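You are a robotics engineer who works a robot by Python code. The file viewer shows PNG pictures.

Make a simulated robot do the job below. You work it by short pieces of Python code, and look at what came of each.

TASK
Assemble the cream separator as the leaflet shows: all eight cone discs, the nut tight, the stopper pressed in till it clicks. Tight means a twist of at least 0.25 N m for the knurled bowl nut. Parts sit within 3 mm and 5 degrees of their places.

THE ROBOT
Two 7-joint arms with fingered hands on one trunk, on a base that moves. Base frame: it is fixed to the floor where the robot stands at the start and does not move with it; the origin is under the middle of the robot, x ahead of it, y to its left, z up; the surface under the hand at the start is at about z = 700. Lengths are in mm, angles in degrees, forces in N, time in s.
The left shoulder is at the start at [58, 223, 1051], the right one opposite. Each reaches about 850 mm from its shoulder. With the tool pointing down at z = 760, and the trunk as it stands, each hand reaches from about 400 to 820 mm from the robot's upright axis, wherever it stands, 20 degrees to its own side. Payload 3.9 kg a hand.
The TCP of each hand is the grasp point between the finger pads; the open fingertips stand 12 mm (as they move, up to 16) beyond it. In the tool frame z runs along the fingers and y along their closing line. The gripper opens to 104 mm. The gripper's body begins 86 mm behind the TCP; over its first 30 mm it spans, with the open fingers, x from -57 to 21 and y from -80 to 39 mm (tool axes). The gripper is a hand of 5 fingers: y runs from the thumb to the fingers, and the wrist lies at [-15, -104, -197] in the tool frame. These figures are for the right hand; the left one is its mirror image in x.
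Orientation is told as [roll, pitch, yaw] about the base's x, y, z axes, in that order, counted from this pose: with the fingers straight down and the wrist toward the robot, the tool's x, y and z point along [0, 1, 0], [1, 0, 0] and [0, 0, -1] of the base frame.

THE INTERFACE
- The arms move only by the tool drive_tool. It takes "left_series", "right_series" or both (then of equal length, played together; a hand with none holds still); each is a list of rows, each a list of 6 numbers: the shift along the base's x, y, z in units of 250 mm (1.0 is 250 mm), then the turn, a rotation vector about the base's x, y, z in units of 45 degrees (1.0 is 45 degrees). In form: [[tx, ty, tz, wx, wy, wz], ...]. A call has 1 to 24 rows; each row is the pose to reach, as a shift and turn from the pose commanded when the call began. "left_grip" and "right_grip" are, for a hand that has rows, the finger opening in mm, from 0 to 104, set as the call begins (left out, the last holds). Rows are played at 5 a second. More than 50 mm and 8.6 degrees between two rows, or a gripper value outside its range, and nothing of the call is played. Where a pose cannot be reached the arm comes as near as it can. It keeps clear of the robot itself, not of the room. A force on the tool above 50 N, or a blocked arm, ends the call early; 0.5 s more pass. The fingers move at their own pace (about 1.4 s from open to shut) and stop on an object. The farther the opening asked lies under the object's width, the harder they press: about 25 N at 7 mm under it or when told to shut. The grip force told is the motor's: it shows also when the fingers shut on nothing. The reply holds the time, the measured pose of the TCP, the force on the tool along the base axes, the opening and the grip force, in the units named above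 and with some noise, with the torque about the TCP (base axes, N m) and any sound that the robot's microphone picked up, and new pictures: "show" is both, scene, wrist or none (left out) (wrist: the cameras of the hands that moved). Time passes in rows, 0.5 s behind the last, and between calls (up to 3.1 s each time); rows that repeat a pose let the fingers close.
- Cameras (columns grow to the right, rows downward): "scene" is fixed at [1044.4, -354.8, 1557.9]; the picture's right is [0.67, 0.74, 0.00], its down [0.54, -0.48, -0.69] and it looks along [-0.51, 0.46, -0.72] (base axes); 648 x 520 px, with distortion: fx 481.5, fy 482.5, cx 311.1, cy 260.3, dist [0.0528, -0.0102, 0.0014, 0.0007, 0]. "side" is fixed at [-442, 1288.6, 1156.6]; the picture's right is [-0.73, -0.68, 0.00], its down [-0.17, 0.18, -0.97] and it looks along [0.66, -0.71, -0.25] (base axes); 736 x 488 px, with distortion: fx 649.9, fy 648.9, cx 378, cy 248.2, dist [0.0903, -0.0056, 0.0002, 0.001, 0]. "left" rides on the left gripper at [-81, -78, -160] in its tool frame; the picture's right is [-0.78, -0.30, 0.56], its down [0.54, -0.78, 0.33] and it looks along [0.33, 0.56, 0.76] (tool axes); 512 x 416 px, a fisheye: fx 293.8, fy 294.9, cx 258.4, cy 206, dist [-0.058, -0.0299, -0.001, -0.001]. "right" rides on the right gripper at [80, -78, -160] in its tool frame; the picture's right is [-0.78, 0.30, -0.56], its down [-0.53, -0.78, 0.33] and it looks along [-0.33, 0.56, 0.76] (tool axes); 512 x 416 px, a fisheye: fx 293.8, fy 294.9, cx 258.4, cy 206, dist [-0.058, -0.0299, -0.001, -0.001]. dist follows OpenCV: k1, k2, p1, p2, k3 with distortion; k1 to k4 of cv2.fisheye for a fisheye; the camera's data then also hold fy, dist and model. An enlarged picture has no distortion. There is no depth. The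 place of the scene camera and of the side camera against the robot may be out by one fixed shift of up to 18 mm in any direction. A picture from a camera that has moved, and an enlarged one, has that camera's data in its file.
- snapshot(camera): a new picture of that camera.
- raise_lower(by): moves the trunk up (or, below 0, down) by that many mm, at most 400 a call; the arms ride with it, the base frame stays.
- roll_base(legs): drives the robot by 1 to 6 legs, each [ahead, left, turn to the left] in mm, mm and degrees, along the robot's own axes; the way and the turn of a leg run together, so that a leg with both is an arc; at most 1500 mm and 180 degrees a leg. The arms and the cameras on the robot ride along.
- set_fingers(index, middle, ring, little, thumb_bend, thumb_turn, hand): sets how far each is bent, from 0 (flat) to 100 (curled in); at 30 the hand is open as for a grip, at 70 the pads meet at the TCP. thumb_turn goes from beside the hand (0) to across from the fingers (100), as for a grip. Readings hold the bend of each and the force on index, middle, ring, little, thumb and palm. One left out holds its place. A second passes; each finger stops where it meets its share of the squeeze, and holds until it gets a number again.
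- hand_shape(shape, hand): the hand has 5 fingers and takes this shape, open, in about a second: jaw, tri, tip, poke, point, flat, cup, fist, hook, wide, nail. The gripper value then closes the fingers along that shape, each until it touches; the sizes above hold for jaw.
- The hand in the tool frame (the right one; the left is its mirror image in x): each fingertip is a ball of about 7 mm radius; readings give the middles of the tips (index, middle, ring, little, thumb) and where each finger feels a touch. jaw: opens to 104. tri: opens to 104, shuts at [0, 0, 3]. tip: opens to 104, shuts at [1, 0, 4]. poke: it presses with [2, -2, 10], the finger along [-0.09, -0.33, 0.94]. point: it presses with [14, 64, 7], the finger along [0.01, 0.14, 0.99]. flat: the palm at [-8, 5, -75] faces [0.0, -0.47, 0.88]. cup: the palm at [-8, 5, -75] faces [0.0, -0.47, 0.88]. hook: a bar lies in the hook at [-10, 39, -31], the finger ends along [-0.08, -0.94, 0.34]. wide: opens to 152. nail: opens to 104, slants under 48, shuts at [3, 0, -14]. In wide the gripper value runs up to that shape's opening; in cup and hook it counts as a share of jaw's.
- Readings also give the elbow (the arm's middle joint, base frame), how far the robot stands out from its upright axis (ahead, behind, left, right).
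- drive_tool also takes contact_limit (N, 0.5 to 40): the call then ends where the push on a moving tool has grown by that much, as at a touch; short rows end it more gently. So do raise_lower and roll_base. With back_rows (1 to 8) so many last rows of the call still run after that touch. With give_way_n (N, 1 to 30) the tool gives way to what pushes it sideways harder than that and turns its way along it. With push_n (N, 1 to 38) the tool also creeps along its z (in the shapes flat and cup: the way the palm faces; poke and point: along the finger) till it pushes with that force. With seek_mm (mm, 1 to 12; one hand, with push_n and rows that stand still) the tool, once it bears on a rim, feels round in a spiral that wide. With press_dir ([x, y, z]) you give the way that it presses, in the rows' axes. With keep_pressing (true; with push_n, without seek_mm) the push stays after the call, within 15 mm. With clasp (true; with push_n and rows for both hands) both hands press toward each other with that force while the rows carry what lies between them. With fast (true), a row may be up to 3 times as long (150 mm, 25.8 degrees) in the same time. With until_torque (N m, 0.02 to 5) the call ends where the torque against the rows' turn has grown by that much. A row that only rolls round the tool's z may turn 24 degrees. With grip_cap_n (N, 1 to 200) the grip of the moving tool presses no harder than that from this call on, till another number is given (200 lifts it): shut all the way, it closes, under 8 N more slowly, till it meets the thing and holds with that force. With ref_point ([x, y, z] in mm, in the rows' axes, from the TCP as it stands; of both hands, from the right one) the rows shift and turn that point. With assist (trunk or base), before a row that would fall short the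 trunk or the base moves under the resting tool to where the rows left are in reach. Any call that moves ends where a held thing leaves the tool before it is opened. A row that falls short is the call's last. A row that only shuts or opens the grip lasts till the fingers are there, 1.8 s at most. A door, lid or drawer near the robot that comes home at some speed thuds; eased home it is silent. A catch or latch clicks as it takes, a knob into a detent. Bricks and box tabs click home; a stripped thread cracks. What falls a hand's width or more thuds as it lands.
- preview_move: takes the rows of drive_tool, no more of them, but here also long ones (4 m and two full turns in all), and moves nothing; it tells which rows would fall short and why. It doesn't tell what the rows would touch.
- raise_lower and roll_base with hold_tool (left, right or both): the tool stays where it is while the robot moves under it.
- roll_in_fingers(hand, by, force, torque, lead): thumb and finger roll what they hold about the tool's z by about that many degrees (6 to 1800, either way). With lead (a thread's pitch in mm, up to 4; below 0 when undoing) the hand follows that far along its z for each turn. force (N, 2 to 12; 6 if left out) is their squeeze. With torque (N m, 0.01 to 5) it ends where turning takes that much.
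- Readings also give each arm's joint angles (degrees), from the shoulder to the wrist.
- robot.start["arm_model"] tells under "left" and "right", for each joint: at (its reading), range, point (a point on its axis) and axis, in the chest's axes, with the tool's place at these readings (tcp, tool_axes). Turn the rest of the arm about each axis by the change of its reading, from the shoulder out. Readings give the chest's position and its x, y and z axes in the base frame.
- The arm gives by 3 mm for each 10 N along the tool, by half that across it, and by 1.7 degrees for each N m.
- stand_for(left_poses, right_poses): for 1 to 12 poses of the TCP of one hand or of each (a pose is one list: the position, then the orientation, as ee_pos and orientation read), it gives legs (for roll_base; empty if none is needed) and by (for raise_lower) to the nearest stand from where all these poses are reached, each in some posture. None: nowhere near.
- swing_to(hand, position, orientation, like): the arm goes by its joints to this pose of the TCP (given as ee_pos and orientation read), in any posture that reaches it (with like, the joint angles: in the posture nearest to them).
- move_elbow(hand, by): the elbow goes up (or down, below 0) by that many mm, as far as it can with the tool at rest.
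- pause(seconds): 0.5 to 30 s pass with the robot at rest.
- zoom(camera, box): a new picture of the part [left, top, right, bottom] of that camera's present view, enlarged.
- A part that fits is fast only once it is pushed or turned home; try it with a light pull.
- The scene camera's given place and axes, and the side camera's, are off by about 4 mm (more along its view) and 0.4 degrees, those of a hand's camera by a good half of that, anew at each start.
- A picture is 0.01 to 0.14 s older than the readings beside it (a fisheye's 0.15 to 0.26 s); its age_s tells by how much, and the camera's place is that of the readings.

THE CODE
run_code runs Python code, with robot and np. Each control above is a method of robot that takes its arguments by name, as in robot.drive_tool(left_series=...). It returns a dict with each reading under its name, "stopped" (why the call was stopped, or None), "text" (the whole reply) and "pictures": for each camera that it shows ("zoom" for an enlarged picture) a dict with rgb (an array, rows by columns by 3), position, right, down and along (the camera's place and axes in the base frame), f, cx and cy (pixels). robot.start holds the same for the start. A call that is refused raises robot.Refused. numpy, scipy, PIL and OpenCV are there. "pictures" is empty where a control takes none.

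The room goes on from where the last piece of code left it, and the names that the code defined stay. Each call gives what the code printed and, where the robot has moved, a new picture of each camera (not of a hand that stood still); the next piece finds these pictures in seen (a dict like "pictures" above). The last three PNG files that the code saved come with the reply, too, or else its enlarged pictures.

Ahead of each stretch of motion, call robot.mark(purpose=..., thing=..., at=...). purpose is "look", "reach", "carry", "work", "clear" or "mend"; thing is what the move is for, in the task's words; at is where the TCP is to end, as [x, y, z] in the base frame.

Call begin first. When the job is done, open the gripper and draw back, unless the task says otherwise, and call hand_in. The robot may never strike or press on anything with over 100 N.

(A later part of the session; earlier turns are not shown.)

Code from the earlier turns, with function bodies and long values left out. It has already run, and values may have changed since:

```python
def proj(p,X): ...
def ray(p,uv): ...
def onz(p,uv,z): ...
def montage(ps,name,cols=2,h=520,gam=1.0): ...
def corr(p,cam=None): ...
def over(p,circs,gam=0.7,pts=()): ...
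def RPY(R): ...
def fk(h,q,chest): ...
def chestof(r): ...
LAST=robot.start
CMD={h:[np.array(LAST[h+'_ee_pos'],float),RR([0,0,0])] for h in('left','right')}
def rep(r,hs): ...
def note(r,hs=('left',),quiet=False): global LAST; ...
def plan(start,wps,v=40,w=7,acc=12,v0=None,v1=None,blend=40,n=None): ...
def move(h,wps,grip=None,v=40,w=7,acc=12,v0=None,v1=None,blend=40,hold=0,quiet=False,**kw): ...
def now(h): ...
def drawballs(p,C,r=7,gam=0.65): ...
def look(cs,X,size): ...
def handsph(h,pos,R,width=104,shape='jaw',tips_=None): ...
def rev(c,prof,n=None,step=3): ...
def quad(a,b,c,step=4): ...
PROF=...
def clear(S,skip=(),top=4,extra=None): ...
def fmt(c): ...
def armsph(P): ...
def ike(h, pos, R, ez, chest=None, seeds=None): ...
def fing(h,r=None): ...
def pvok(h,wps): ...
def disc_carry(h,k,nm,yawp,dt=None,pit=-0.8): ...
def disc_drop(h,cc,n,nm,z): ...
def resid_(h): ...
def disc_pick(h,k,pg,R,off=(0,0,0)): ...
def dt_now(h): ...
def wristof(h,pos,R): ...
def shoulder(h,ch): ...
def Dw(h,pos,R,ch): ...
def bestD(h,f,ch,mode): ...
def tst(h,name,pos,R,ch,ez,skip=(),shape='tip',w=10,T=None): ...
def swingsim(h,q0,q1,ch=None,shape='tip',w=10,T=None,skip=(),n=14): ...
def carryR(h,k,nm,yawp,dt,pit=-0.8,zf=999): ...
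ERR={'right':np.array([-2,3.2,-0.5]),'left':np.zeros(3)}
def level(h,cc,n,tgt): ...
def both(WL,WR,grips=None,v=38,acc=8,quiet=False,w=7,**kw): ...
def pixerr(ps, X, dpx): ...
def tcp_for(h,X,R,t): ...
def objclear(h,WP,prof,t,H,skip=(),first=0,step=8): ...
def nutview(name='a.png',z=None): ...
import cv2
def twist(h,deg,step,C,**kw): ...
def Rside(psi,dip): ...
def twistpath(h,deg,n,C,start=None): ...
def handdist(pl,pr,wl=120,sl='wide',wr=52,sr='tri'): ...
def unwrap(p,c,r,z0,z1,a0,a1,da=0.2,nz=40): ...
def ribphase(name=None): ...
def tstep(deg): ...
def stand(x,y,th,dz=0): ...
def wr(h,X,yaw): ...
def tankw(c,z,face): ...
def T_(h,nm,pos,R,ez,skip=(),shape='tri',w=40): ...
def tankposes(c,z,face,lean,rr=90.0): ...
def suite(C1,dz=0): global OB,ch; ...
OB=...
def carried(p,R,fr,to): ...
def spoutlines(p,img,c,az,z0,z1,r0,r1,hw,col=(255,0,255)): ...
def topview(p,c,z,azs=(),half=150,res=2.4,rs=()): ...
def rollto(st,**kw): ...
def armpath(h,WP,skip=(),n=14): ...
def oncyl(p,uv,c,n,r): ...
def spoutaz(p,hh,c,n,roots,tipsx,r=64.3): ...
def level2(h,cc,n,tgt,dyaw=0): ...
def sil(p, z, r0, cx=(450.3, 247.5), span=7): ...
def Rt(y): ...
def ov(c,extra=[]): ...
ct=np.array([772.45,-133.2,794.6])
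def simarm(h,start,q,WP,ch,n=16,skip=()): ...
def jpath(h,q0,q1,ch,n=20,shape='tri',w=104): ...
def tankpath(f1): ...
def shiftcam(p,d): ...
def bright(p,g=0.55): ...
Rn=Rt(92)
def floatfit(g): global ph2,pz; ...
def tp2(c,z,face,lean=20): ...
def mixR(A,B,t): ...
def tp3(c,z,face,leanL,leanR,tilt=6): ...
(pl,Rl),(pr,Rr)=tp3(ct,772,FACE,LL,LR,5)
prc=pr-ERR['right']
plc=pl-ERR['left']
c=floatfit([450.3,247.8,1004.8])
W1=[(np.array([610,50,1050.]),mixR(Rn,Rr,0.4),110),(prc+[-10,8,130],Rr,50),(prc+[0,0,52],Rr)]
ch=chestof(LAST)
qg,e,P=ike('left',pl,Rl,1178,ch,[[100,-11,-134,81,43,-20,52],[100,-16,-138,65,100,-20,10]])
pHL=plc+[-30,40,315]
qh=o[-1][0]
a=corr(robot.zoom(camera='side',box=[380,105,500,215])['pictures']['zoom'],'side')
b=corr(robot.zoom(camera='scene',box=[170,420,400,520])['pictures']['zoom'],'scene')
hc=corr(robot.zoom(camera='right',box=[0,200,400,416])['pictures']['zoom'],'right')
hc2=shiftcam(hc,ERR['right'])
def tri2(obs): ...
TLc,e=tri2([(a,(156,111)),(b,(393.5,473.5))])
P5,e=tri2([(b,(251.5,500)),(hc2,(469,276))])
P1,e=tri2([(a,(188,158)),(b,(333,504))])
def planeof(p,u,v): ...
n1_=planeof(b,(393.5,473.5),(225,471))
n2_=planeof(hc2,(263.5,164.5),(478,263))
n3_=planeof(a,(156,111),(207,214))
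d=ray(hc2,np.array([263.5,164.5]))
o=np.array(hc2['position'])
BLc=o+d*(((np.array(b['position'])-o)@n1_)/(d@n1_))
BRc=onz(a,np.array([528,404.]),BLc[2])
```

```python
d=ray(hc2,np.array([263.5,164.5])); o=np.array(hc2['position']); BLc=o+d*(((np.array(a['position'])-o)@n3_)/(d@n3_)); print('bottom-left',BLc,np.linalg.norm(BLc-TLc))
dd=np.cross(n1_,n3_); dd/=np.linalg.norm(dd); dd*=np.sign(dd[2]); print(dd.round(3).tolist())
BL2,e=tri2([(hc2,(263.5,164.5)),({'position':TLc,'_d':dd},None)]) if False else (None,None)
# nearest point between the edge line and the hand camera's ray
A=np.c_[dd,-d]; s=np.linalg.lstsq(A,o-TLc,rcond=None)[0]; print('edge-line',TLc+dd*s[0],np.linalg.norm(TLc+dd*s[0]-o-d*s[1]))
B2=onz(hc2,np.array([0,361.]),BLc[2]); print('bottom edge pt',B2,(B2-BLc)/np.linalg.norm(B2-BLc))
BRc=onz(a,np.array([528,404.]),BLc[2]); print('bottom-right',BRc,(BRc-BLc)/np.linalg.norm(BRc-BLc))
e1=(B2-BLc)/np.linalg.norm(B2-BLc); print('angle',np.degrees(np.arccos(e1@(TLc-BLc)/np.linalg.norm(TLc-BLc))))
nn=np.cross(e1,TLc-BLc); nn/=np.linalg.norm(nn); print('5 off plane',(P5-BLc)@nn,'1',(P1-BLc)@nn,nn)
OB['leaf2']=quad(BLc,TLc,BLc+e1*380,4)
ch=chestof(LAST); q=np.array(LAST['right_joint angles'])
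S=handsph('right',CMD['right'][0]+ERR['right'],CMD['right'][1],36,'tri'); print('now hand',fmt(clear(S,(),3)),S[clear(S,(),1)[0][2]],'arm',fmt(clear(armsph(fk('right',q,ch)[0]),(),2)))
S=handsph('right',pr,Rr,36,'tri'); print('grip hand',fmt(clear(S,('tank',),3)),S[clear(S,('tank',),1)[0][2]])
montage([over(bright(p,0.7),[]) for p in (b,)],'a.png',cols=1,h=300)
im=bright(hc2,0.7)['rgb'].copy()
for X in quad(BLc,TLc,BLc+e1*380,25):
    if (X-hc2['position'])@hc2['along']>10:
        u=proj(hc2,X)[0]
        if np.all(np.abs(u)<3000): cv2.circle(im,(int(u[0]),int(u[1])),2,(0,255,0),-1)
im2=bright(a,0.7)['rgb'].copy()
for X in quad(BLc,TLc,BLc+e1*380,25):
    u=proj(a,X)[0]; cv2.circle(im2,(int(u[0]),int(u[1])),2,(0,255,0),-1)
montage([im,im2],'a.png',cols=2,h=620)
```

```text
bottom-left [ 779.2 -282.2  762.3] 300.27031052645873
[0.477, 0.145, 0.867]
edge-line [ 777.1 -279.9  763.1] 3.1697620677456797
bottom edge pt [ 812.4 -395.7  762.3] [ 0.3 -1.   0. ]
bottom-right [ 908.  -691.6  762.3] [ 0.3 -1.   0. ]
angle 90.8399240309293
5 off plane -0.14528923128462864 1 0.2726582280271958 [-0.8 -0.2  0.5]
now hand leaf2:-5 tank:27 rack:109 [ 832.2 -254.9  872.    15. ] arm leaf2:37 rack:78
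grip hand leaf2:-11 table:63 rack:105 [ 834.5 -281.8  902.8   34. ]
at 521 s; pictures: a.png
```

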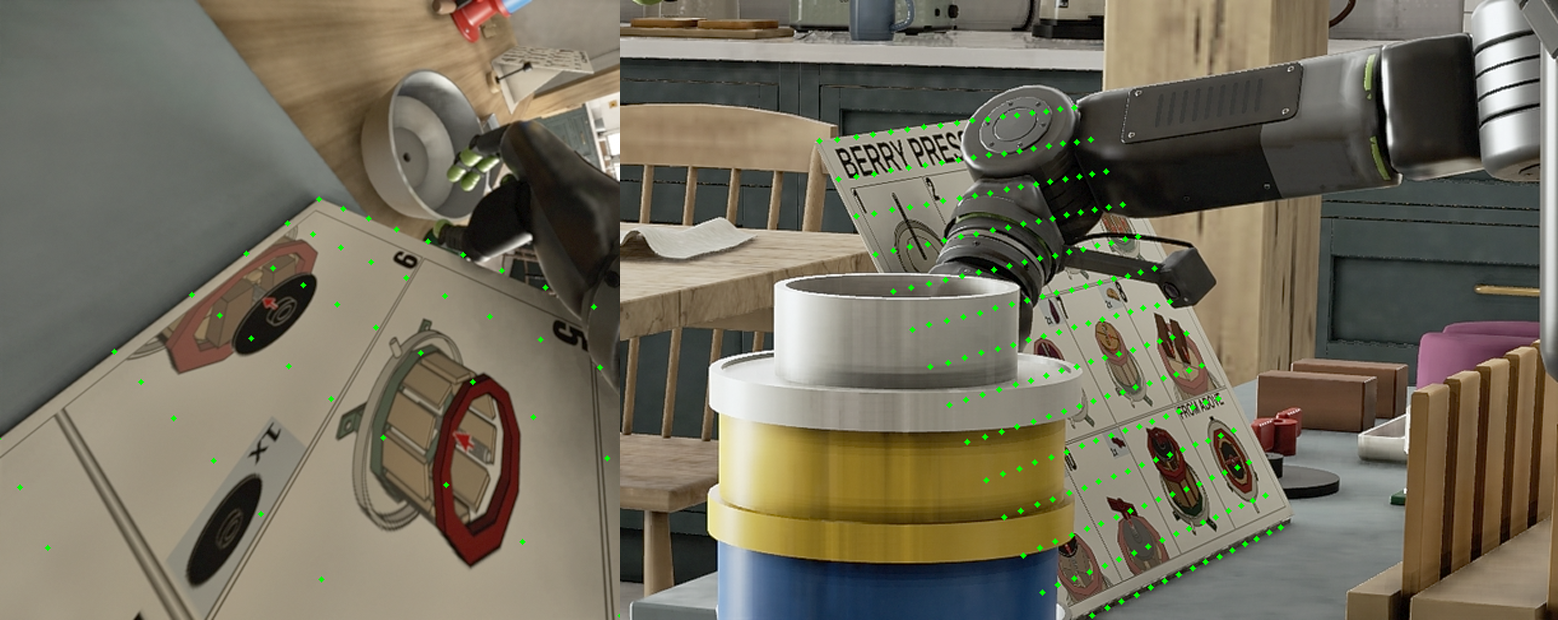

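```python
s0=robot.start['pictures']; s1={k:robot.snapshot(camera=k)['pictures'][k] for k in('scene','side')}
def crop(p,box,k=8): return cv2.resize(p['rgb'][box[1]:box[3],box[0]:box[2]],None,fx=k,fy=k,interpolation=cv2.INTER_CUBIC)
montage([crop(s0['scene'],(270,490,330,520),12),crop(s1['scene'],(270,490,330,520),12),crop(s0['side'],(440,180,500,210),12),crop(s1['side'],(440,180,500,210),12)],'a.png',cols=2,h=360)
ch=chestof(LAST); qR=np.array(LAST['right_joint angles'])
for face in (0,8,15,22):
  for leanR in (10,20,30):
    _,(p_,R_)=tp3(ct,772,face,0,leanR,5)
    cl=[clear(handsph('right',p_+[0,0,dz],R_,36,'tri'),('tank','table'),2) for dz in (0,30,60)]
    o=simarm('right',CMD['right'],qR,[(p_+[0,0,55],R_),(p_,R_)],ch,n=8)
    print(face,leanR,[fmt(c_) for c_ in cl[:1]],[round(c_[0][1]) for c_ in cl],o[-1][0].round().astype(int).tolist(),o[-1][1][3].round(),fmt(clear(armsph(o[-1][1]),(),2)))
```

```text
0 10 ['leaf2:20 rack:38'] [20, 30, 39] [57, 68, -75, 84, 121, -45, -85] [ 509. -483. 1072.] rack:48 leaf2:92
0 20 ['leaf2:22 rack:33'] [22, 32, 39] [53, 72, -75, 91, 119, -33, -89] [ 491. -498. 1078.] rack:35 leaf2:117
0 30 ['rack:23 leaf2:24'] [23, 32, 38] [49, 75, -75, 97, 118, -21, -95] [ 477. -508. 1082.] rack:15 leaf2:137
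8 10 ['leaf2:10 rack:44'] [10, 16, 27] [58, 63, -74, 76, 124, -55, -94] [ 525. -465. 1062.] rack:54 leaf2:68
8 20 ['leaf2:12 rack:25'] [12, 18, 29] [54, 68, -73, 84, 124, -43, -100] [ 504. -485. 1067.] rack:41 leaf2:93
8 30 ['leaf2:13 rack:14'] [13, 14, 18] [48, 72, -71, 90, 127, -32, -110] [ 487. -499. 1070.] rack:24 leaf2:114
15 10 ['leaf2:-1 rack:61'] [-1, 9, 16] [60, 59, -73, 68, 124, -63, -101] [ 541. -446. 1055.] leaf2:46 rack:58
15 20 ['leaf2:5 rack:37'] [5, 10, 18] [55, 64, -71, 76, 126, -52, -108] [ 519. -469. 1058.] rack:46 leaf2:72
15 30 ['leaf2:7 rack:18'] [7, 11, 19] [49, 68, -69, 83, 130, -42, -118] [ 499. -487. 1060.] rack:30 leaf2:93
22 10 ['leaf2:-5 table:63'] [-5, -1, 9] [62, 54, -73, 59, 124, -71, -108] [ 558. -423. 1050.] leaf2:24 rack:62
22 20 ['leaf2:-6 rack:60'] [-6, 4, 10] [57, 60, -71, 68, 126, -61, -115] [ 535. -450. 1051.] leaf2:49 rack:51
22 30 ['leaf2:-4 rack:40'] [-4, 5, 10] [51, 64, -68, 75, 131, -52, -125] [ 514. -470. 1050.] rack:35 leaf2:70
at 521 s; pictures: a.png
```

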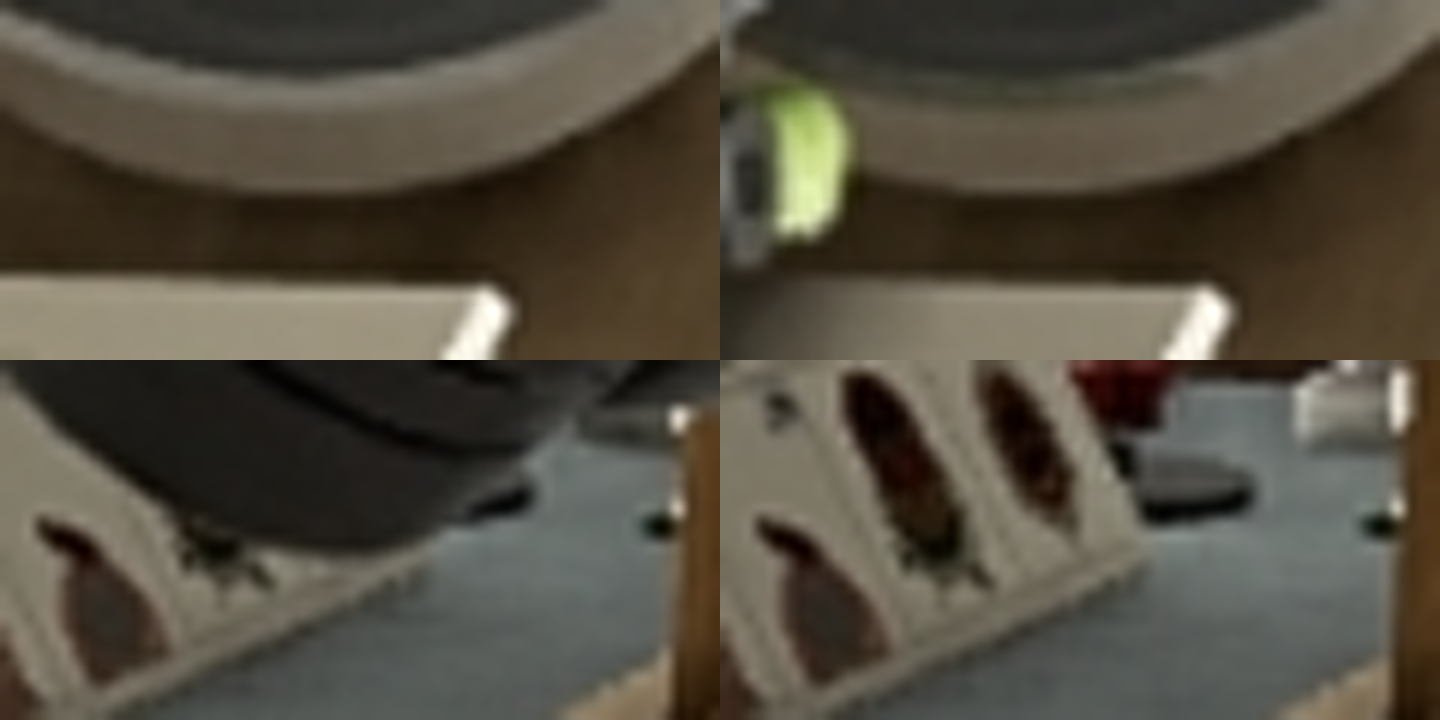

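```python
for face in (-14,-7,0):
  for leanR in (0,10):
   for tilt in (0,5):
    _,(p_,R_)=tp3(ct,774,face,0,leanR,tilt)
    cl=[clear(handsph('right',p_+[0,0,dz],R_,30,'tri'),('tank','table'),2) for dz in (0,30,60)]
    o=simarm('right',CMD['right'],qR,[(p_+[0,0,55],R_),(p_,R_)],ch,n=8)
    print('R',face,leanR,tilt,[fmt(c_) for c_ in cl[:1]],[round(c_[0][1]) for c_ in cl],o[-1][0].round().astype(int).tolist(),o[-1][1][3].round(),fmt(clear(armsph(o[-1][1]),(),2)))
for face in (-7,0,8,15):
  for leanL in (10,20,30,40):
    (p_,R_),_=tp3(ct,774,face,leanL,0,3)
    qg,e,P=ike('left',p_,R_,1175,ch,[[100,-11,-134,81,43,-20,52],[100,-16,-138,65,120,-20,-10],[100,-16,-138,55,-20,20,120]])
    print('L',face,leanL,'e%.1f'%e,qg.round().astype(int).tolist(),P[3].round(),fmt(clear(armsph(P),(),2)),fmt(clear(handsph('left',p_,R_,30,'tri'),('tank','table'),1)))
```

```text
R -14 0 0 ['leaf2:40 table:66'] [40, 49, 58] [61, 69, -80, 90, 110, -43, -55] [ 509. -486. 1083.] rack:57 leaf2:105
R -14 0 5 ['leaf2:37 rack:63'] [37, 46, 56] [58, 70, -78, 89, 119, -41, -64] [ 501. -492. 1081.] rack:47 leaf2:108
R -14 10 0 ['leaf2:48 rack:63'] [48, 56, 65] [59, 73, -81, 98, 97, -34, -48] [ 494. -498. 1089.] rack:49 leaf2:131
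R -14 10 5 ['rack:47 leaf2:47'] [47, 55, 64] [56, 74, -80, 97, 108, -30, -60] [ 487. -503. 1089.] rack:38 leaf2:133
R -7 0 0 ['leaf2:30 table:66'] [30, 41, 50] [62, 66, -79, 83, 115, -50, -66] [ 520. -475. 1076.] rack:62 leaf2:86
R -7 0 5 ['leaf2:26 rack:55'] [26, 38, 48] [59, 67, -77, 82, 122, -49, -74] [ 514. -479. 1073.] rack:52 leaf2:87
R -7 10 0 ['leaf2:36 rack:64'] [36, 44, 54] [59, 70, -79, 92, 106, -39, -63] [ 503. -491. 1083.] rack:53 leaf2:114
R -7 10 5 ['leaf2:34 rack:48'] [34, 44, 53] [56, 71, -77, 91, 117, -37, -74] [ 496. -495. 1081.] rack:44 leaf2:114
R 0 0 0 ['leaf2:20 table:66'] [20, 31, 43] [63, 63, -78, 77, 117, -57, -75] [ 533. -460. 1070.] rack:66 leaf2:66
R 0 0 5 ['leaf2:16 rack:57'] [16, 27, 40] [60, 63, -76, 75, 124, -57, -81] [ 528. -463. 1065.] rack:58 leaf2:66
R 0 10 0 ['leaf2:25 rack:53'] [25, 34, 43] [60, 68, -78, 86, 112, -45, -75] [ 513. -481. 1077.] rack:58 leaf2:95
R 0 10 5 ['leaf2:22 rack:38'] [22, 32, 42] [57, 68, -75, 84, 121, -45, -84] [ 508. -483. 1072.] rack:50 leaf2:93
L -7 10 e9.6 [74, -20, -90, 15, -58, 61, 82] [ 485.  151. 1055.] stack:-3 spouts:23 tray:53
L -7 20 e0.0 [88, -18, -144, 35, 9, 40, 63] [ 499.  174. 1109.] stack:31 spouts:78 tray:53
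L -7 30 e0.0 [92, -14, -144, 51, 25, 25, 42] [ 502.  197. 1132.] stack:48 spouts:91 tray:53
L -7 40 e0.0 [93, -12, -144, 60, 57, 17, 2] [ 502.  212. 1137.] stack:51 spouts:79 tray:53
L 0 10 e0.0 [86, -20, -144, 30, 4, 46, 79] [ 497.  163. 1101.] stack:28 spouts:70 tray:56
L 0 20 e0.0 [93, -16, -144, 49, 13, 28, 65] [ 502.  189. 1136.] stack:53 spouts:97 tray:56
L 0 30 e0.0 [95, -13, -144, 60, 38, 15, 34] [ 502.  203. 1150.] stack:64 spouts:88 tray:56
L 0 40 e0.0 [95, -12, -144, 68, -81, -12, 145] [ 502.  212. 1149.] stack:63 spouts:70 tray:56
L 8 10 e0.0 [93, -17, -144, 47, 7, 31, 84] [ 502.  183. 1136.] stack:54 spouts:100 tray:63
L 8 20 e0.0 [97, -15, -144, 60, 18, 15, 67] [ 503.  195. 1157.] stack:72 spouts:96 tray:63
L 8 30 e0.0 [98, -13, -144, 68, 93, 6, -14] [ 502.  201. 1164.] stack:78 spouts:80 table:63
L 8 40 e0.0 [97, -13, -144, 74, -32, -16, 103] [ 502.  206. 1160.] spouts:59 stack:69 table:61
L 15 10 e0.0 [97, -16, -144, 57, 8, 20, 89] [ 503.  190. 1155.] stack:72 spouts:101 table:66
L 15 20 e0.0 [99, -15, -144, 67, 29, 5, 63] [ 502.  194. 1170.] stack:85 spouts:91 table:64
L 15 30 e0.0 [100, -15, -144, 74, -17, -10, 102] [ 502.  195. 1173.] spouts:74 stack:85 table:63
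L 15 40 e0.0 [98, -15, -144, 79, -10, -23, 88] [ 502.  194. 1166.] spouts:53 stack:76 table:61
at 521 s; pictures: none, as the robot has not moved
```

```python
sc=corr(s1['scene'],'scene')
E0=onz(sc,np.array([78.,391]),762); E1=onz(sc,np.array([200.,474]),762); E2=onz(sc,np.array([20.,432]),762); print(E0,E1,E2)
ee=(E1-E0)/np.linalg.norm(E1-E0); e2=np.array([ee[1],-ee[0],0])
OB['table2']=np.vstack([quad(E0,E0+ee*600,E0+e2*200,5),quad(E0,E0+ee*600,E0+[0,0,-35],5)])
def evalL(c,face,leanL,tilt=3):
    (p_,R_),_=tp3(c,774,face,leanL,0,tilt)
    hv=p_+[-30,40,315]
    qh,e,P=ike('left',hv,R_,1335,ch,[[124,9,-109,88,115,-38,0]])
    o3=simarm('left',[hv,R_],qh,[(p_+[-3,3,100],R_),(p_,R_)],ch,n=10,skip=('tank',))
    return qh,o3[-1][0],o3[-1][1][3],min([(round(x[3]),x[2]) for x in o3]),o3[-1][4],clear(handsph('left',p_,R_,30,'tri'),('tank','table'),1)[0]
for c_ in ([745,-90],[725,-70],[700,-80],[690,-50]):
  for face in (10,20,30):
    for leanL in (8,):
        qh,qg,el,mc,e,hcl=evalL(c_,face,leanL)
        _,(p_,R_)=tp3(c_,774,face,0,10,3)
        print(c_,face,leanL,qh.round().astype(int).tolist(),qg.round().astype(int).tolist(),el.round(),mc,'e%.0f'%e,hcl[0],round(hcl[1]),'| R',fmt(clear(handsph('right',p_,R_,10,'tri'),('tank','table'),1)))
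```

```text
[ 434.5 -359.2  762. ] [ 703.7 -276.8  762. ] [ 442.6 -460.4  762. ]
[745, -90] 10 8 [129, 11, -121, 79, 160, -47, -61] [88, 0, -121, 62, 141, -29, -70] [ 490.  272. 1116.] (29, 'stack') e0 table 66 | R table2:53
[745, -90] 20 8 [129, 15, -116, 88, 143, -40, -38] [94, 0, -129, 73, 132, -15, -47] [ 492.  273. 1145.] (50, 'stack') e0 table 66 | R leaf2:32
[745, -90] 30 8 [129, 17, -112, 95, 124, -38, -12] [97, -1, -132, 81, 75, -10, 21] [ 493.  268. 1161.] (54, 'stack') e0 table 66 | R leaf2:8
[725, -70] 10 8 [130, 16, -120, 85, 156, -46, -59] [90, 5, -123, 70, 140, -25, -69] [ 483.  298. 1127.] (37, 'stack') e0 table 66 | R table:65
[725, -70] 20 8 [130, 20, -116, 94, 140, -40, -37] [96, 4, -131, 80, 127, -12, -43] [ 486.  295. 1156.] (44, 'stack') e0 spouts 58 | R leaf2:51
[725, -70] 30 8 [130, 21, -112, 101, 122, -38, -10] [95, 5, -128, 87, 63, -15, 27] [ 482.  303. 1152.] (33, 'stack') e0 spouts 64 | R leaf2:21
[700, -80] 10 8 [130, 19, -117, 92, 150, -44, -53] [93, 5, -126, 77, 138, -20, -64] [ 483.  300. 1141.] (39, 'stack') e0 spouts 49 | R table:65
[700, -80] 20 8 [130, 22, -113, 100, 134, -39, -29] [98, 4, -132, 86, 105, -8, -18] [ 485.  294. 1166.] (42, 'stack') e0 spouts 51 | R table:65
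[700, -80] 30 8 [130, 23, -110, 106, 116, -38, -3] [92, 8, -123, 93, 53, -21, 34] [ 477.  317. 1135.] (17, 'stack') e0 spouts 43 | R leaf2:44
[690, -50] 10 8 [131, 23, -118, 94, 151, -45, -55] [94, 10, -127, 81, 138, -19, -66] [ 473.  327. 1145.] (31, 'stack') e0 spouts 28 | R table:65
[690, -50] 20 8 [132, 26, -115, 103, 136, -39, -33] [98, 9, -132, 90, 104, -8, -20] [ 474.  322. 1167.] (28, 'stack') e0 spouts 20 | R table:65
[690, -50] 30 8 [132, 28, -112, 109, 118, -38, -7] [92, 14, -123, 97, 52, -21, 32] [ 463.  345. 1135.] (2, 'stack') e0 spouts 27 | R leaf2:54
at 521 s; pictures: none, as the robot has not moved
```

```python
def evalL(c,face,leanL,tilt=3,ez=1360):
    (p_,R_),_=tp3(c,774,face,leanL,0,tilt)
    hv=p_+[-30,40,315]
    qh,e,P=ike('left',hv,R_,ez,ch,[[124,9,-109,88,115,-38,0]])
    o3=simarm('left',[hv,R_],qh,[(p_+[-3,3,100],R_),(p_,R_)],ch,n=10,skip=('tank',))
    return qh,o3[-1][0],o3[-1][1][3],min([(round(x[3]),x[2]) for x in o3]),o3[-1][4],clear(handsph('left',p_,R_,30,'tri'),('tank','table'),1)[0]
for c_ in ([765,-75],[750,-75],[755,-60],[740,-65]):
  print('tank',c_,fmt(clear(np.c_[rev([c_[0],c_[1],700.3],PROF['tank'],step=6),np.zeros(len(rev([0,0,0],PROF['tank'],step=6)))],('tank','table'),3)))
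  for face in (20,28):
    for leanL in (0,8):
        qh,qg,el,mc,e,hcl=evalL(c_,face,leanL)
        _,(p_,R_)=tp3(c_,774,face,0,12,3)
        print('  ',face,leanL,qh.round().astype(int).tolist(),qg.round().astype(int).tolist(),el.round(),mc,'e%.0f'%e,hcl[0],round(hcl[1]),'| R',fmt(clear(handsph('right',p_,R_,10,'tri'),('tank','table'),1)))
```

```text
tank [765, -75] table:-0 tray:9 green:66
   20 0 [128, 10, -122, 75, 161, -49, -51] [88, 0, -121, 58, 142, -32, -60] [ 489.  272. 1111.] (24, 'stack') e0 tray 61 | R leaf2:24
   20 8 [133, 11, -126, 83, 161, -39, -53] [92, 0, -128, 67, 140, -19, -57] [ 491.  274. 1137.] (49, 'stack') e0 tray 62 | R leaf2:24
   28 0 [133, 11, -126, 83, 161, -40, -42] [92, 0, -128, 67, 140, -20, -46] [ 491.  275. 1137.] (48, 'stack') e0 table 66 | R leaf2:-1
   28 8 [135, 12, -124, 89, 148, -34, -34] [96, -1, -132, 74, 115, -10, -22] [ 493.  270. 1156.] (55, 'stack') e0 table 66 | R leaf2:-1
tank [750, -75] table:-0 tray:14 green:78
   20 0 [130, 12, -123, 80, 161, -47, -50] [89, 2, -122, 64, 141, -28, -58] [ 488.  282. 1120.] (33, 'stack') e0 table 66 | R leaf2:36
   20 8 [135, 12, -126, 87, 160, -37, -52] [94, 1, -130, 72, 140, -15, -55] [ 490.  279. 1147.] (50, 'stack') e0 table 66 | R leaf2:36
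   28 0 [135, 12, -126, 87, 160, -38, -40] [94, 1, -130, 72, 140, -16, -44] [ 490.  280. 1147.] (50, 'stack') e0 table 66 | R leaf2:11
   28 8 [135, 15, -122, 93, 143, -33, -29] [97, 0, -132, 79, 98, -9, -5] [ 491.  277. 1160.] (52, 'stack') e0 table 66 | R leaf2:11
tank [755, -60] table:-0 tray:4 green:78
   20 0 [129, 13, -123, 79, 161, -48, -52] [89, 3, -121, 63, 141, -30, -60] [ 485.  290. 1117.] (30, 'stack') e0 tray 64 | R leaf2:29
   20 8 [135, 13, -127, 86, 161, -39, -54] [94, 3, -129, 71, 140, -17, -58] [ 487.  290. 1143.] (46, 'stack') e0 tray 65 | R leaf2:29
   28 0 [135, 13, -127, 86, 161, -40, -43] [94, 3, -129, 71, 140, -18, -46] [ 487.  290. 1143.] (46, 'stack') e0 table 66 | R leaf2:5
   28 8 [135, 16, -124, 92, 146, -34, -34] [97, 2, -132, 78, 108, -9, -16] [ 488.  286. 1159.] (49, 'stack') e0 table 66 | R leaf2:5
tank [740, -65] table:-0 tray:11 green:90
   20 0 [131, 14, -123, 83, 161, -46, -50] [90, 4, -123, 68, 140, -27, -57] [ 484.  295. 1125.] (38, 'stack') e0 table 66 | R leaf2:43
   20 8 [135, 15, -126, 90, 158, -37, -50] [96, 3, -131, 75, 139, -14, -54] [ 487.  289. 1154.] (48, 'stack') e0 table 66 | R leaf2:43
   28 0 [135, 15, -126, 90, 158, -38, -39] [95, 3, -131, 76, 139, -15, -43] [ 487.  290. 1153.] (47, 'stack') e0 table 66 | R leaf2:19
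   28 8 [136, 17, -122, 96, 141, -33, -28] [97, 3, -132, 82, 89, -9, 3] [ 487.  289. 1163.] (47, 'stack') e0 table 66 | R leaf2:19
at 521 s; pictures: none, as the robot has not moved
```

```python
for face in (14,18,22,26):
    for leanL in (6,12,18):
      for ez in (1335,):
        qh,qg,el,mc,e,hcl=evalL(ct,face,leanL,5,ez)
        print(face,leanL,ez,qh.round().astype(int).tolist(),qg.round().astype(int).tolist(),el.round(),mc,'e%.0f'%e,hcl[0],round(hcl[1]))
for face,leanR,tilt in ((0,12,0),(4,12,0),(4,16,0),(4,12,-4),(8,16,-4)):
    _,(p_,R_)=tp3(ct,776,face,0,leanR,tilt)
    cl=[clear(handsph('right',p_+[0,0,dz],R_,26,'tri'),('tank','table'),3) for dz in (0,30,60)]
    o=simarm('right',CMD['right'],qR,[(p_+[0,0,55],R_),(p_,R_)],ch,n=8)
    print('R',face,leanR,tilt,[fmt(c_) for c_ in cl[:1]],[round(c_[0][1]) for c_ in cl],o[-1][0].round().astype(int).tolist(),o[-1][1][3].round(),fmt(clear(armsph(o[-1][1]),(),2)))
```

```text
14 6 1335 [127, 4, -120, 72, 161, -45, -56] [85, -8, -119, 51, 142, -31, -67] [ 496.  228. 1098.] (10, 'stack') e0 table 66
14 12 1335 [128, 6, -119, 78, 156, -39, -54] [88, -7, -124, 58, 141, -21, -65] [ 497.  235. 1113.] (26, 'stack') e0 table 66
14 18 1335 [129, 8, -117, 83, 145, -33, -49] [91, -7, -128, 64, 135, -12, -60] [ 498.  237. 1127.] (40, 'stack') e0 table 65
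18 6 1335 [129, 5, -121, 76, 159, -41, -50] [87, -7, -123, 56, 141, -25, -60] [ 497.  233. 1110.] (23, 'stack') e0 table 66
18 12 1335 [129, 7, -118, 81, 147, -36, -44] [91, -7, -128, 63, 137, -15, -55] [ 499.  234. 1127.] (40, 'stack') e0 table 66
18 18 1335 [128, 9, -115, 86, 134, -32, -36] [94, -8, -132, 68, 119, -7, -36] [ 500.  230. 1142.] (55, 'stack') e0 table 65
22 6 1335 [129, 6, -118, 80, 151, -38, -40] [90, -7, -127, 61, 140, -19, -52] [ 499.  233. 1125.] (37, 'stack') e0 table 66
22 12 1335 [128, 8, -115, 85, 138, -34, -32] [93, -8, -131, 66, 126, -10, -38] [ 500.  229. 1140.] (53, 'stack') e0 table 66
22 18 1335 [128, 9, -114, 89, 124, -31, -23] [94, -8, -131, 71, 73, -8, 11] [ 500.  232. 1143.] (55, 'stack') e0 table 65
26 6 1335 [128, 7, -116, 83, 142, -36, -29] [92, -8, -129, 65, 131, -14, -37] [ 500.  231. 1135.] (48, 'stack') e0 table 66
26 12 1335 [128, 9, -114, 88, 128, -34, -20] [94, -8, -131, 70, 95, -9, -3] [ 500.  228. 1145.] (58, 'stack') e0 table 66
26 18 1335 [128, 10, -112, 92, 114, -32, -10] [91, -6, -126, 74, 55, -15, 28] [ 498.  241. 1131.] (43, 'stack') e0 table 65
R 0 12 0 ['table2:13 leaf2:27 rack:51'] [13, 36, 44] [59, 69, -78, 88, 111, -43, -75] [ 509. -485. 1079.] rack:58 leaf2:102
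R 4 12 0 ['table2:12 leaf2:21 rack:48'] [12, 29, 39] [60, 67, -77, 85, 114, -47, -81] [ 516. -478. 1075.] rack:60 leaf2:91
R 4 16 0 ['table2:12 leaf2:22 rack:42'] [12, 30, 39] [58, 69, -77, 88, 112, -42, -82] [ 508. -485. 1077.] rack:55 leaf2:102
R 4 12 -4 ['table2:13 leaf2:23 rack:59'] [13, 31, 40] [62, 66, -78, 87, 107, -47, -74] [ 519. -476. 1078.] rack:66 leaf2:93
R 8 16 -4 ['table2:12 leaf2:20 rack:50'] [12, 26, 35] [61, 67, -77, 87, 108, -46, -81] [ 517. -477. 1076.] rack:63 leaf2:94
at 521 s; pictures: none, as the robot has not moved
```

```python
ZP=777.5
def pinch(h,c,z,face,lean,tilt):
    L_,R_=tp3(c,z,face,lean,lean,tilt); p_,Rm=(L_ if h=='left' else R_); 
    n_=np.array([p_[0]-c[0],p_[1]-c[1],0]); n_/=np.linalg.norm(n_)
    return p_+n_*0.6,Rm
pr,Rr=pinch('right',ct,ZP,4,12,0); pl,Rl=pinch('left',ct,ZP,22,12,5)
prc=pr-ERR['right']; plc=pl-ERR['left']
p0,R_=CMD['right']
W=[(p0+[-18,-1,6],mixR(R_,Rr,0.15),10),(prc+[0,0,50],Rr)]
print([ (fmt(clear(handsph('right',p+ERR['right'],Rm,32,'tri'),(),2))) for p,Rm in plan(CMD['right'],W,n=8)], pvok('right',W))
robot.mark(purpose='mend',thing='tank',at=prc.tolist())
r=move('right',W,grip=26,v=20,acc=5,w=5)
T=np.array(LAST['right_fingertips'])@CMD['right'][1].T+CMD['right'][0]+ERR['right']
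ps=look(['scene'],T[[0,1,4]].mean(0),160); ph=look(['right'],T[[0,1,4]].mean(0)+[0,0,-30],260)
montage([drawballs(ps[0],T[[0,1,4]]),bright(ph[0],0.7)['rgb']],'a.png',cols=2,h=700)
```

```text
['leaf2:0 tank:27', 'leaf2:12 tank:28', 'leaf2:18 tank:29', 'leaf2:21 tank:29', 'leaf2:26 tank:30', 'tank:30 leaf2:31', 'tank:31 leaf2:34', 'tank:31 leaf2:34'] True
t=523.2 stopped=None
 right pos [778.3, -225.3, 833.2] rpy [-12.0, -0.2, 94.1] (cmd [ 780.5 -224.6  831.1] [-12.   0.  94.]) F [0.1, 0.4, -0.1] T [-0.03, 0.01, 0.03] w 26.3 gf 0.0
   ff [0.0, 0.0, 0.0, 0.1, 0.0, 0.0] q [65.2, 70.4, -75.8, 88.6, 114.0, -52.1, -77.3] elbow [511.5, -486.7, 1096.9]
 chest [203.7, -33.3, 1154.9] ["right joints allow a turn about the tool's z of: [30.0, -130.0]"]
at 523 s; pictures: scene, right, side, a.png
```

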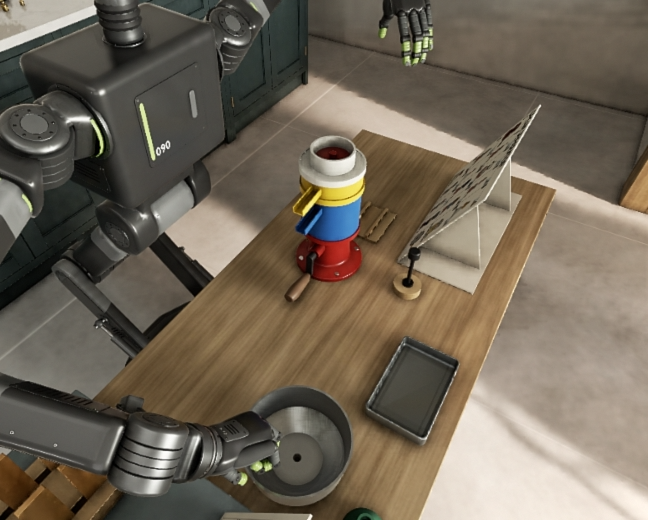

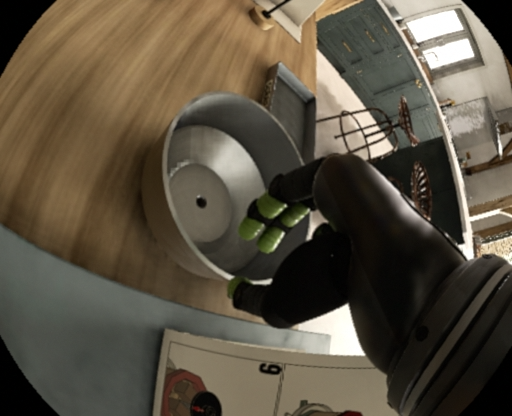

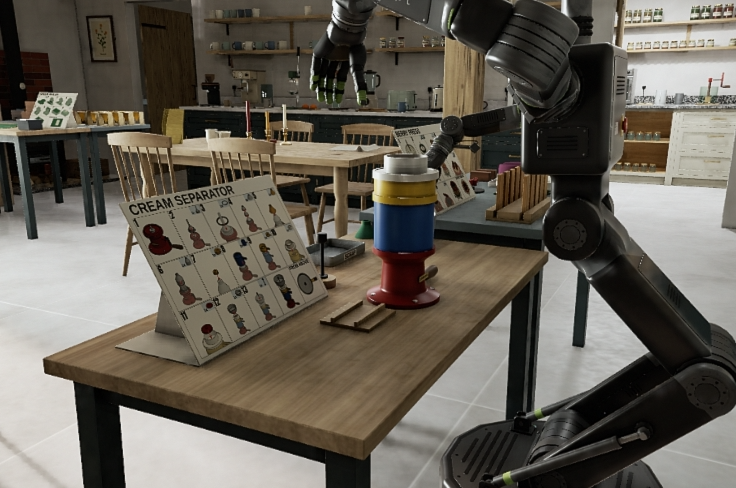

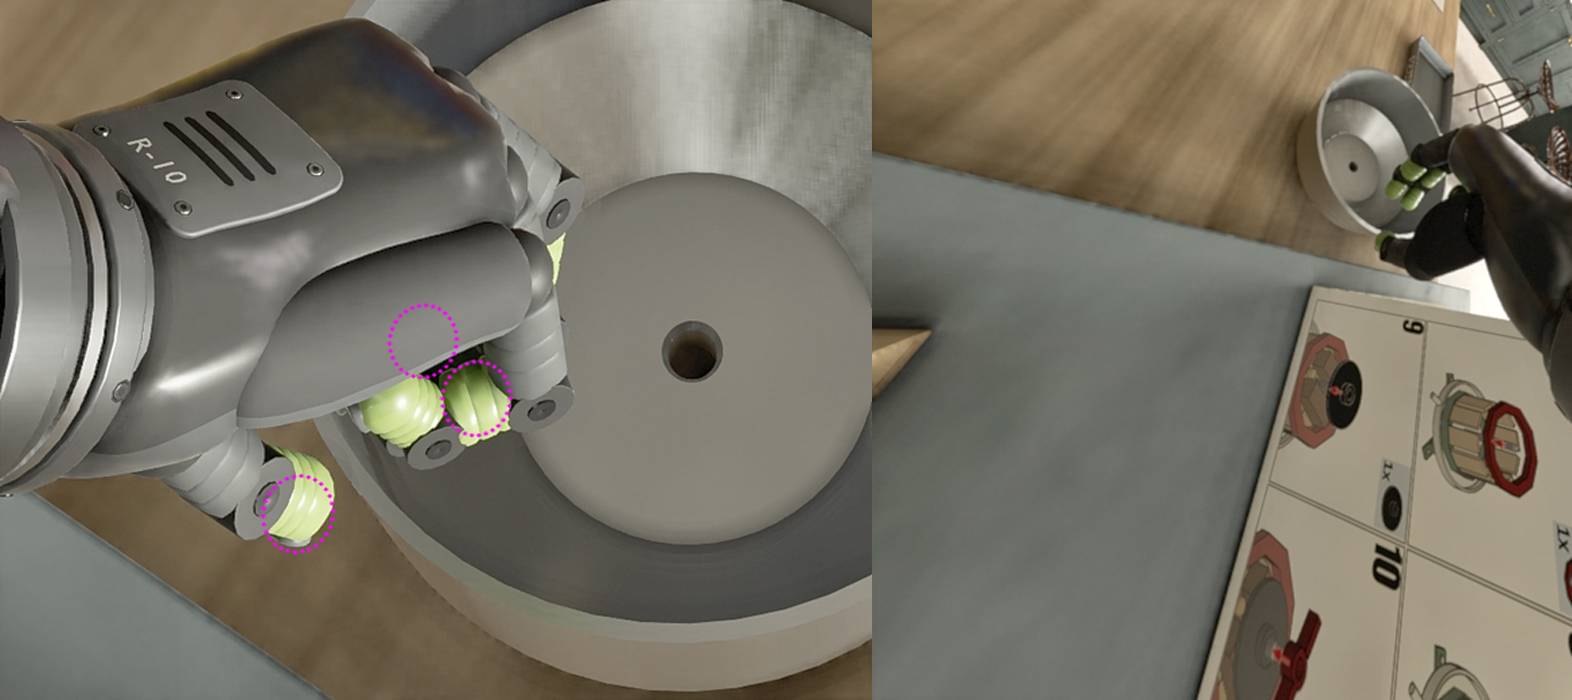

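```python
ch=chestof(LAST)
pHL=plc+[-30,40,315]
qh,e,P=ike('left',pHL+ERR['left'],Rl,1335,ch,[[128,8,-115,85,138,-34,-32]])
jp=jpath('left',np.array(LAST['left_joint angles']),qh,ch); print(qh.round(1),P[3],jp)
if jp[0][0]>80 and jp[1][0]>70:
    robot.mark(purpose='reach',thing='tank',at=plc.tolist())
    r=note(robot.hand_shape(shape='tri',hand='left'),quiet=True)
    try:
        r=note(robot.swing_to(hand='left',position=pHL.tolist(),orientation=RPY(Rl).tolist(),like=qh.tolist()),quiet=True)
        CMD['left']=[pHL.copy(),Rl.copy()]
        rep(r,('left','right'))
    except robot.Refused as ex: print('refused',ex)
```

```text
[ 128.2    8.4 -114.8   84.7  137.1  -35.   -31.6] [ 425.1  298.8 1335. ] ((173, 'stack', np.float64(0.68)), (113, 'stack', np.float64(0.42)), [[397, 467, 1133], [506, 402, 1111], [603, 287, 1120], [661, 151, 1129], [688, 37, 1115]])
t=528.0 stopped=None
 left pos [715.4, -14.2, 1094.1] rpy [12.1, -4.6, -69.1] (cmd [ 710.9  -12.2 1095.5] [ 12.   -4.9 -69. ]) F [0.7, 0.7, 0.0] T [-0.01, 0.03, 0.0] w 103.4 gf 0.2
   ff [0.1, 0.0, 0.0, 0.1, 0.0, 0.0] q [125.2, 8.7, -110.5, 83.7, 130.4, -37.7, -27.6] elbow [432.7, 305.9, 1322.9]
 right pos [782.4, -226.2, 830.5] rpy [-11.8, -0.3, 93.7] (cmd [ 780.5 -224.6  831.1] [-12.   0.  94.]) F [-0.5, -0.4, -0.7] T [-0.03, -0.01, -0.01] w 26.3 gf 0.1
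   ff [0.0, 0.1, 0.1, 0.0, 0.0, 0.0] q [66.4, 70.5, -77.6, 88.9, 114.3, -51.3, -76.8] elbow [511.2, -489.3, 1098.9]
 chest [206.4, -35.0, 1154.7] []
at 528 s; pictures: scene, left, side
```

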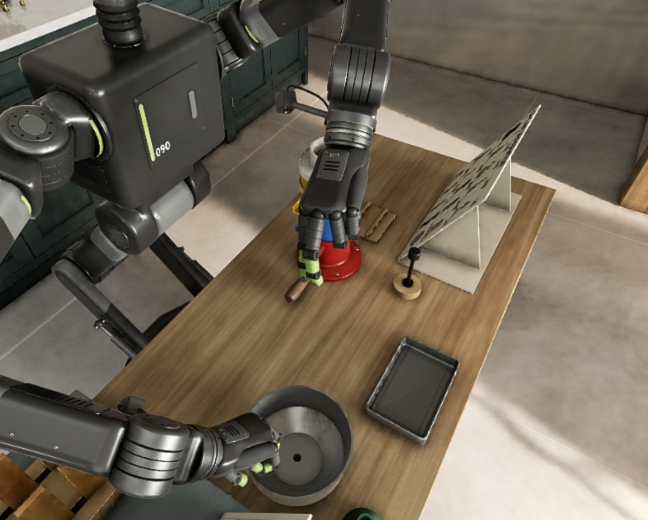

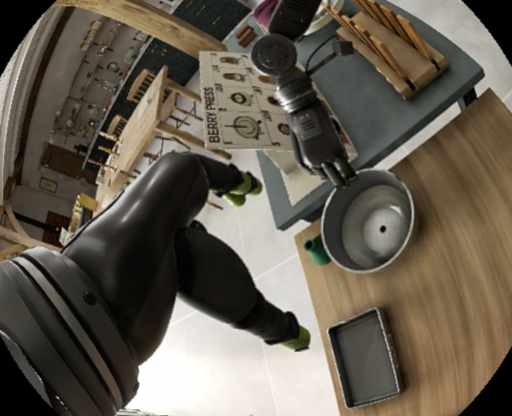

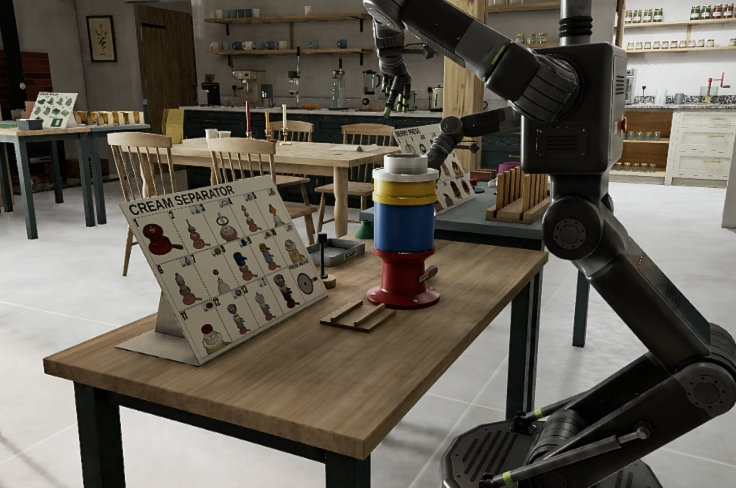

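```python
W=[(plc+[-8,10,150],Rl,40),(plc+[0,0,75],Rl)]
print(pvok('left',W+[(plc,Rl)]))
for a_ in armpath('left',W+[(plc,Rl)],n=8,skip=('tank',)): print(a_)
r=move('left',W,grip=26,v=30,acc=6,grip_cap_n=18)
rep(r,('right',))
ch=chestof(LAST); P,_=fk('left',np.array(LAST['left_joint angles']),ch); print(fmt(clear(armsph(P),('tank',),2)))
for a_ in armpath('left',[(plc,Rl)],n=3,skip=('tank',)): print(a_)
TL_=np.array(LAST['left_fingertips'])@CMD['left'][1].T+CMD['left'][0]+ERR['left']
ps=look(['scene'],TL_[[0,1,4]].mean(0),130)+look(['side'],[480,230,1080],330)
montage([drawballs(ps[0],TL_[[0,1,4]]),bright(ps[1],0.7)['rgb']],'a.png',cols=2,h=650)
```

```text
True
([438, 303, 1316], 'stack', 188, -35)
([449, 296, 1302], 'stack', 180, -30)
([465, 283, 1279], 'stack', 167, -25)
([480, 268, 1251], 'stack', 151, -20)
([493, 253, 1217], 'stack', 126, -16)
([500, 242, 1178], 'stack', 90, -13)
([502, 237, 1149], 'stack', 61, -12)
([501, 235, 1136], 'stack', 48, -12)
t=531.8 stopped=None
 left pos [740.5, -51.4, 855.4] rpy [12.1, -4.7, -69.1] (cmd [740.9 -52.2 855.5] [ 12.   -4.9 -69. ]) F [0.3, -0.4, 0.7] T [0.0, 0.0, 0.01] w 25.0 gf 0.0
   ff [0.0, 0.1, 0.0, 0.1, 0.0, 0.0] q [97.1, -1.0, -116.6, 74.5, 102.4, -22.3, -18.7] elbow [496.5, 265.2, 1164.9]
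 chest [206.0, -34.6, 1154.1] ["left joints allow a turn about the tool's z of: [60.0, 0.0]"]
t=531.8 stopped=None
 right pos [782.5, -226.3, 830.6] rpy [-11.8, -0.3, 93.7] (cmd [ 780.5 -224.6  831.1] [-12.   0.  94.]) F [0.4, -0.1, -0.6] T [-0.01, -0.02, 0.0] w 26.3 gf 0.1
   ff [0.0, 0.0, 0.1, 0.0, 0.1, 0.0] q [66.6, 70.6, -77.6, 89.1, 114.2, -51.4, -76.6] elbow [509.6, -488.0, 1099.9]
 chest [206.0, -34.6, 1154.1] ["left joints allow a turn about the tool's z of: [60.0, 0.0]"]
stack:79 spouts:125
([497, 261, 1152], 'stack', 64, -20)
([497, 254, 1124], 'stack', 36, -18)
([496, 251, 1110], 'stack', 22, -18)
at 532 s; pictures: scene, left, side, a.png
```

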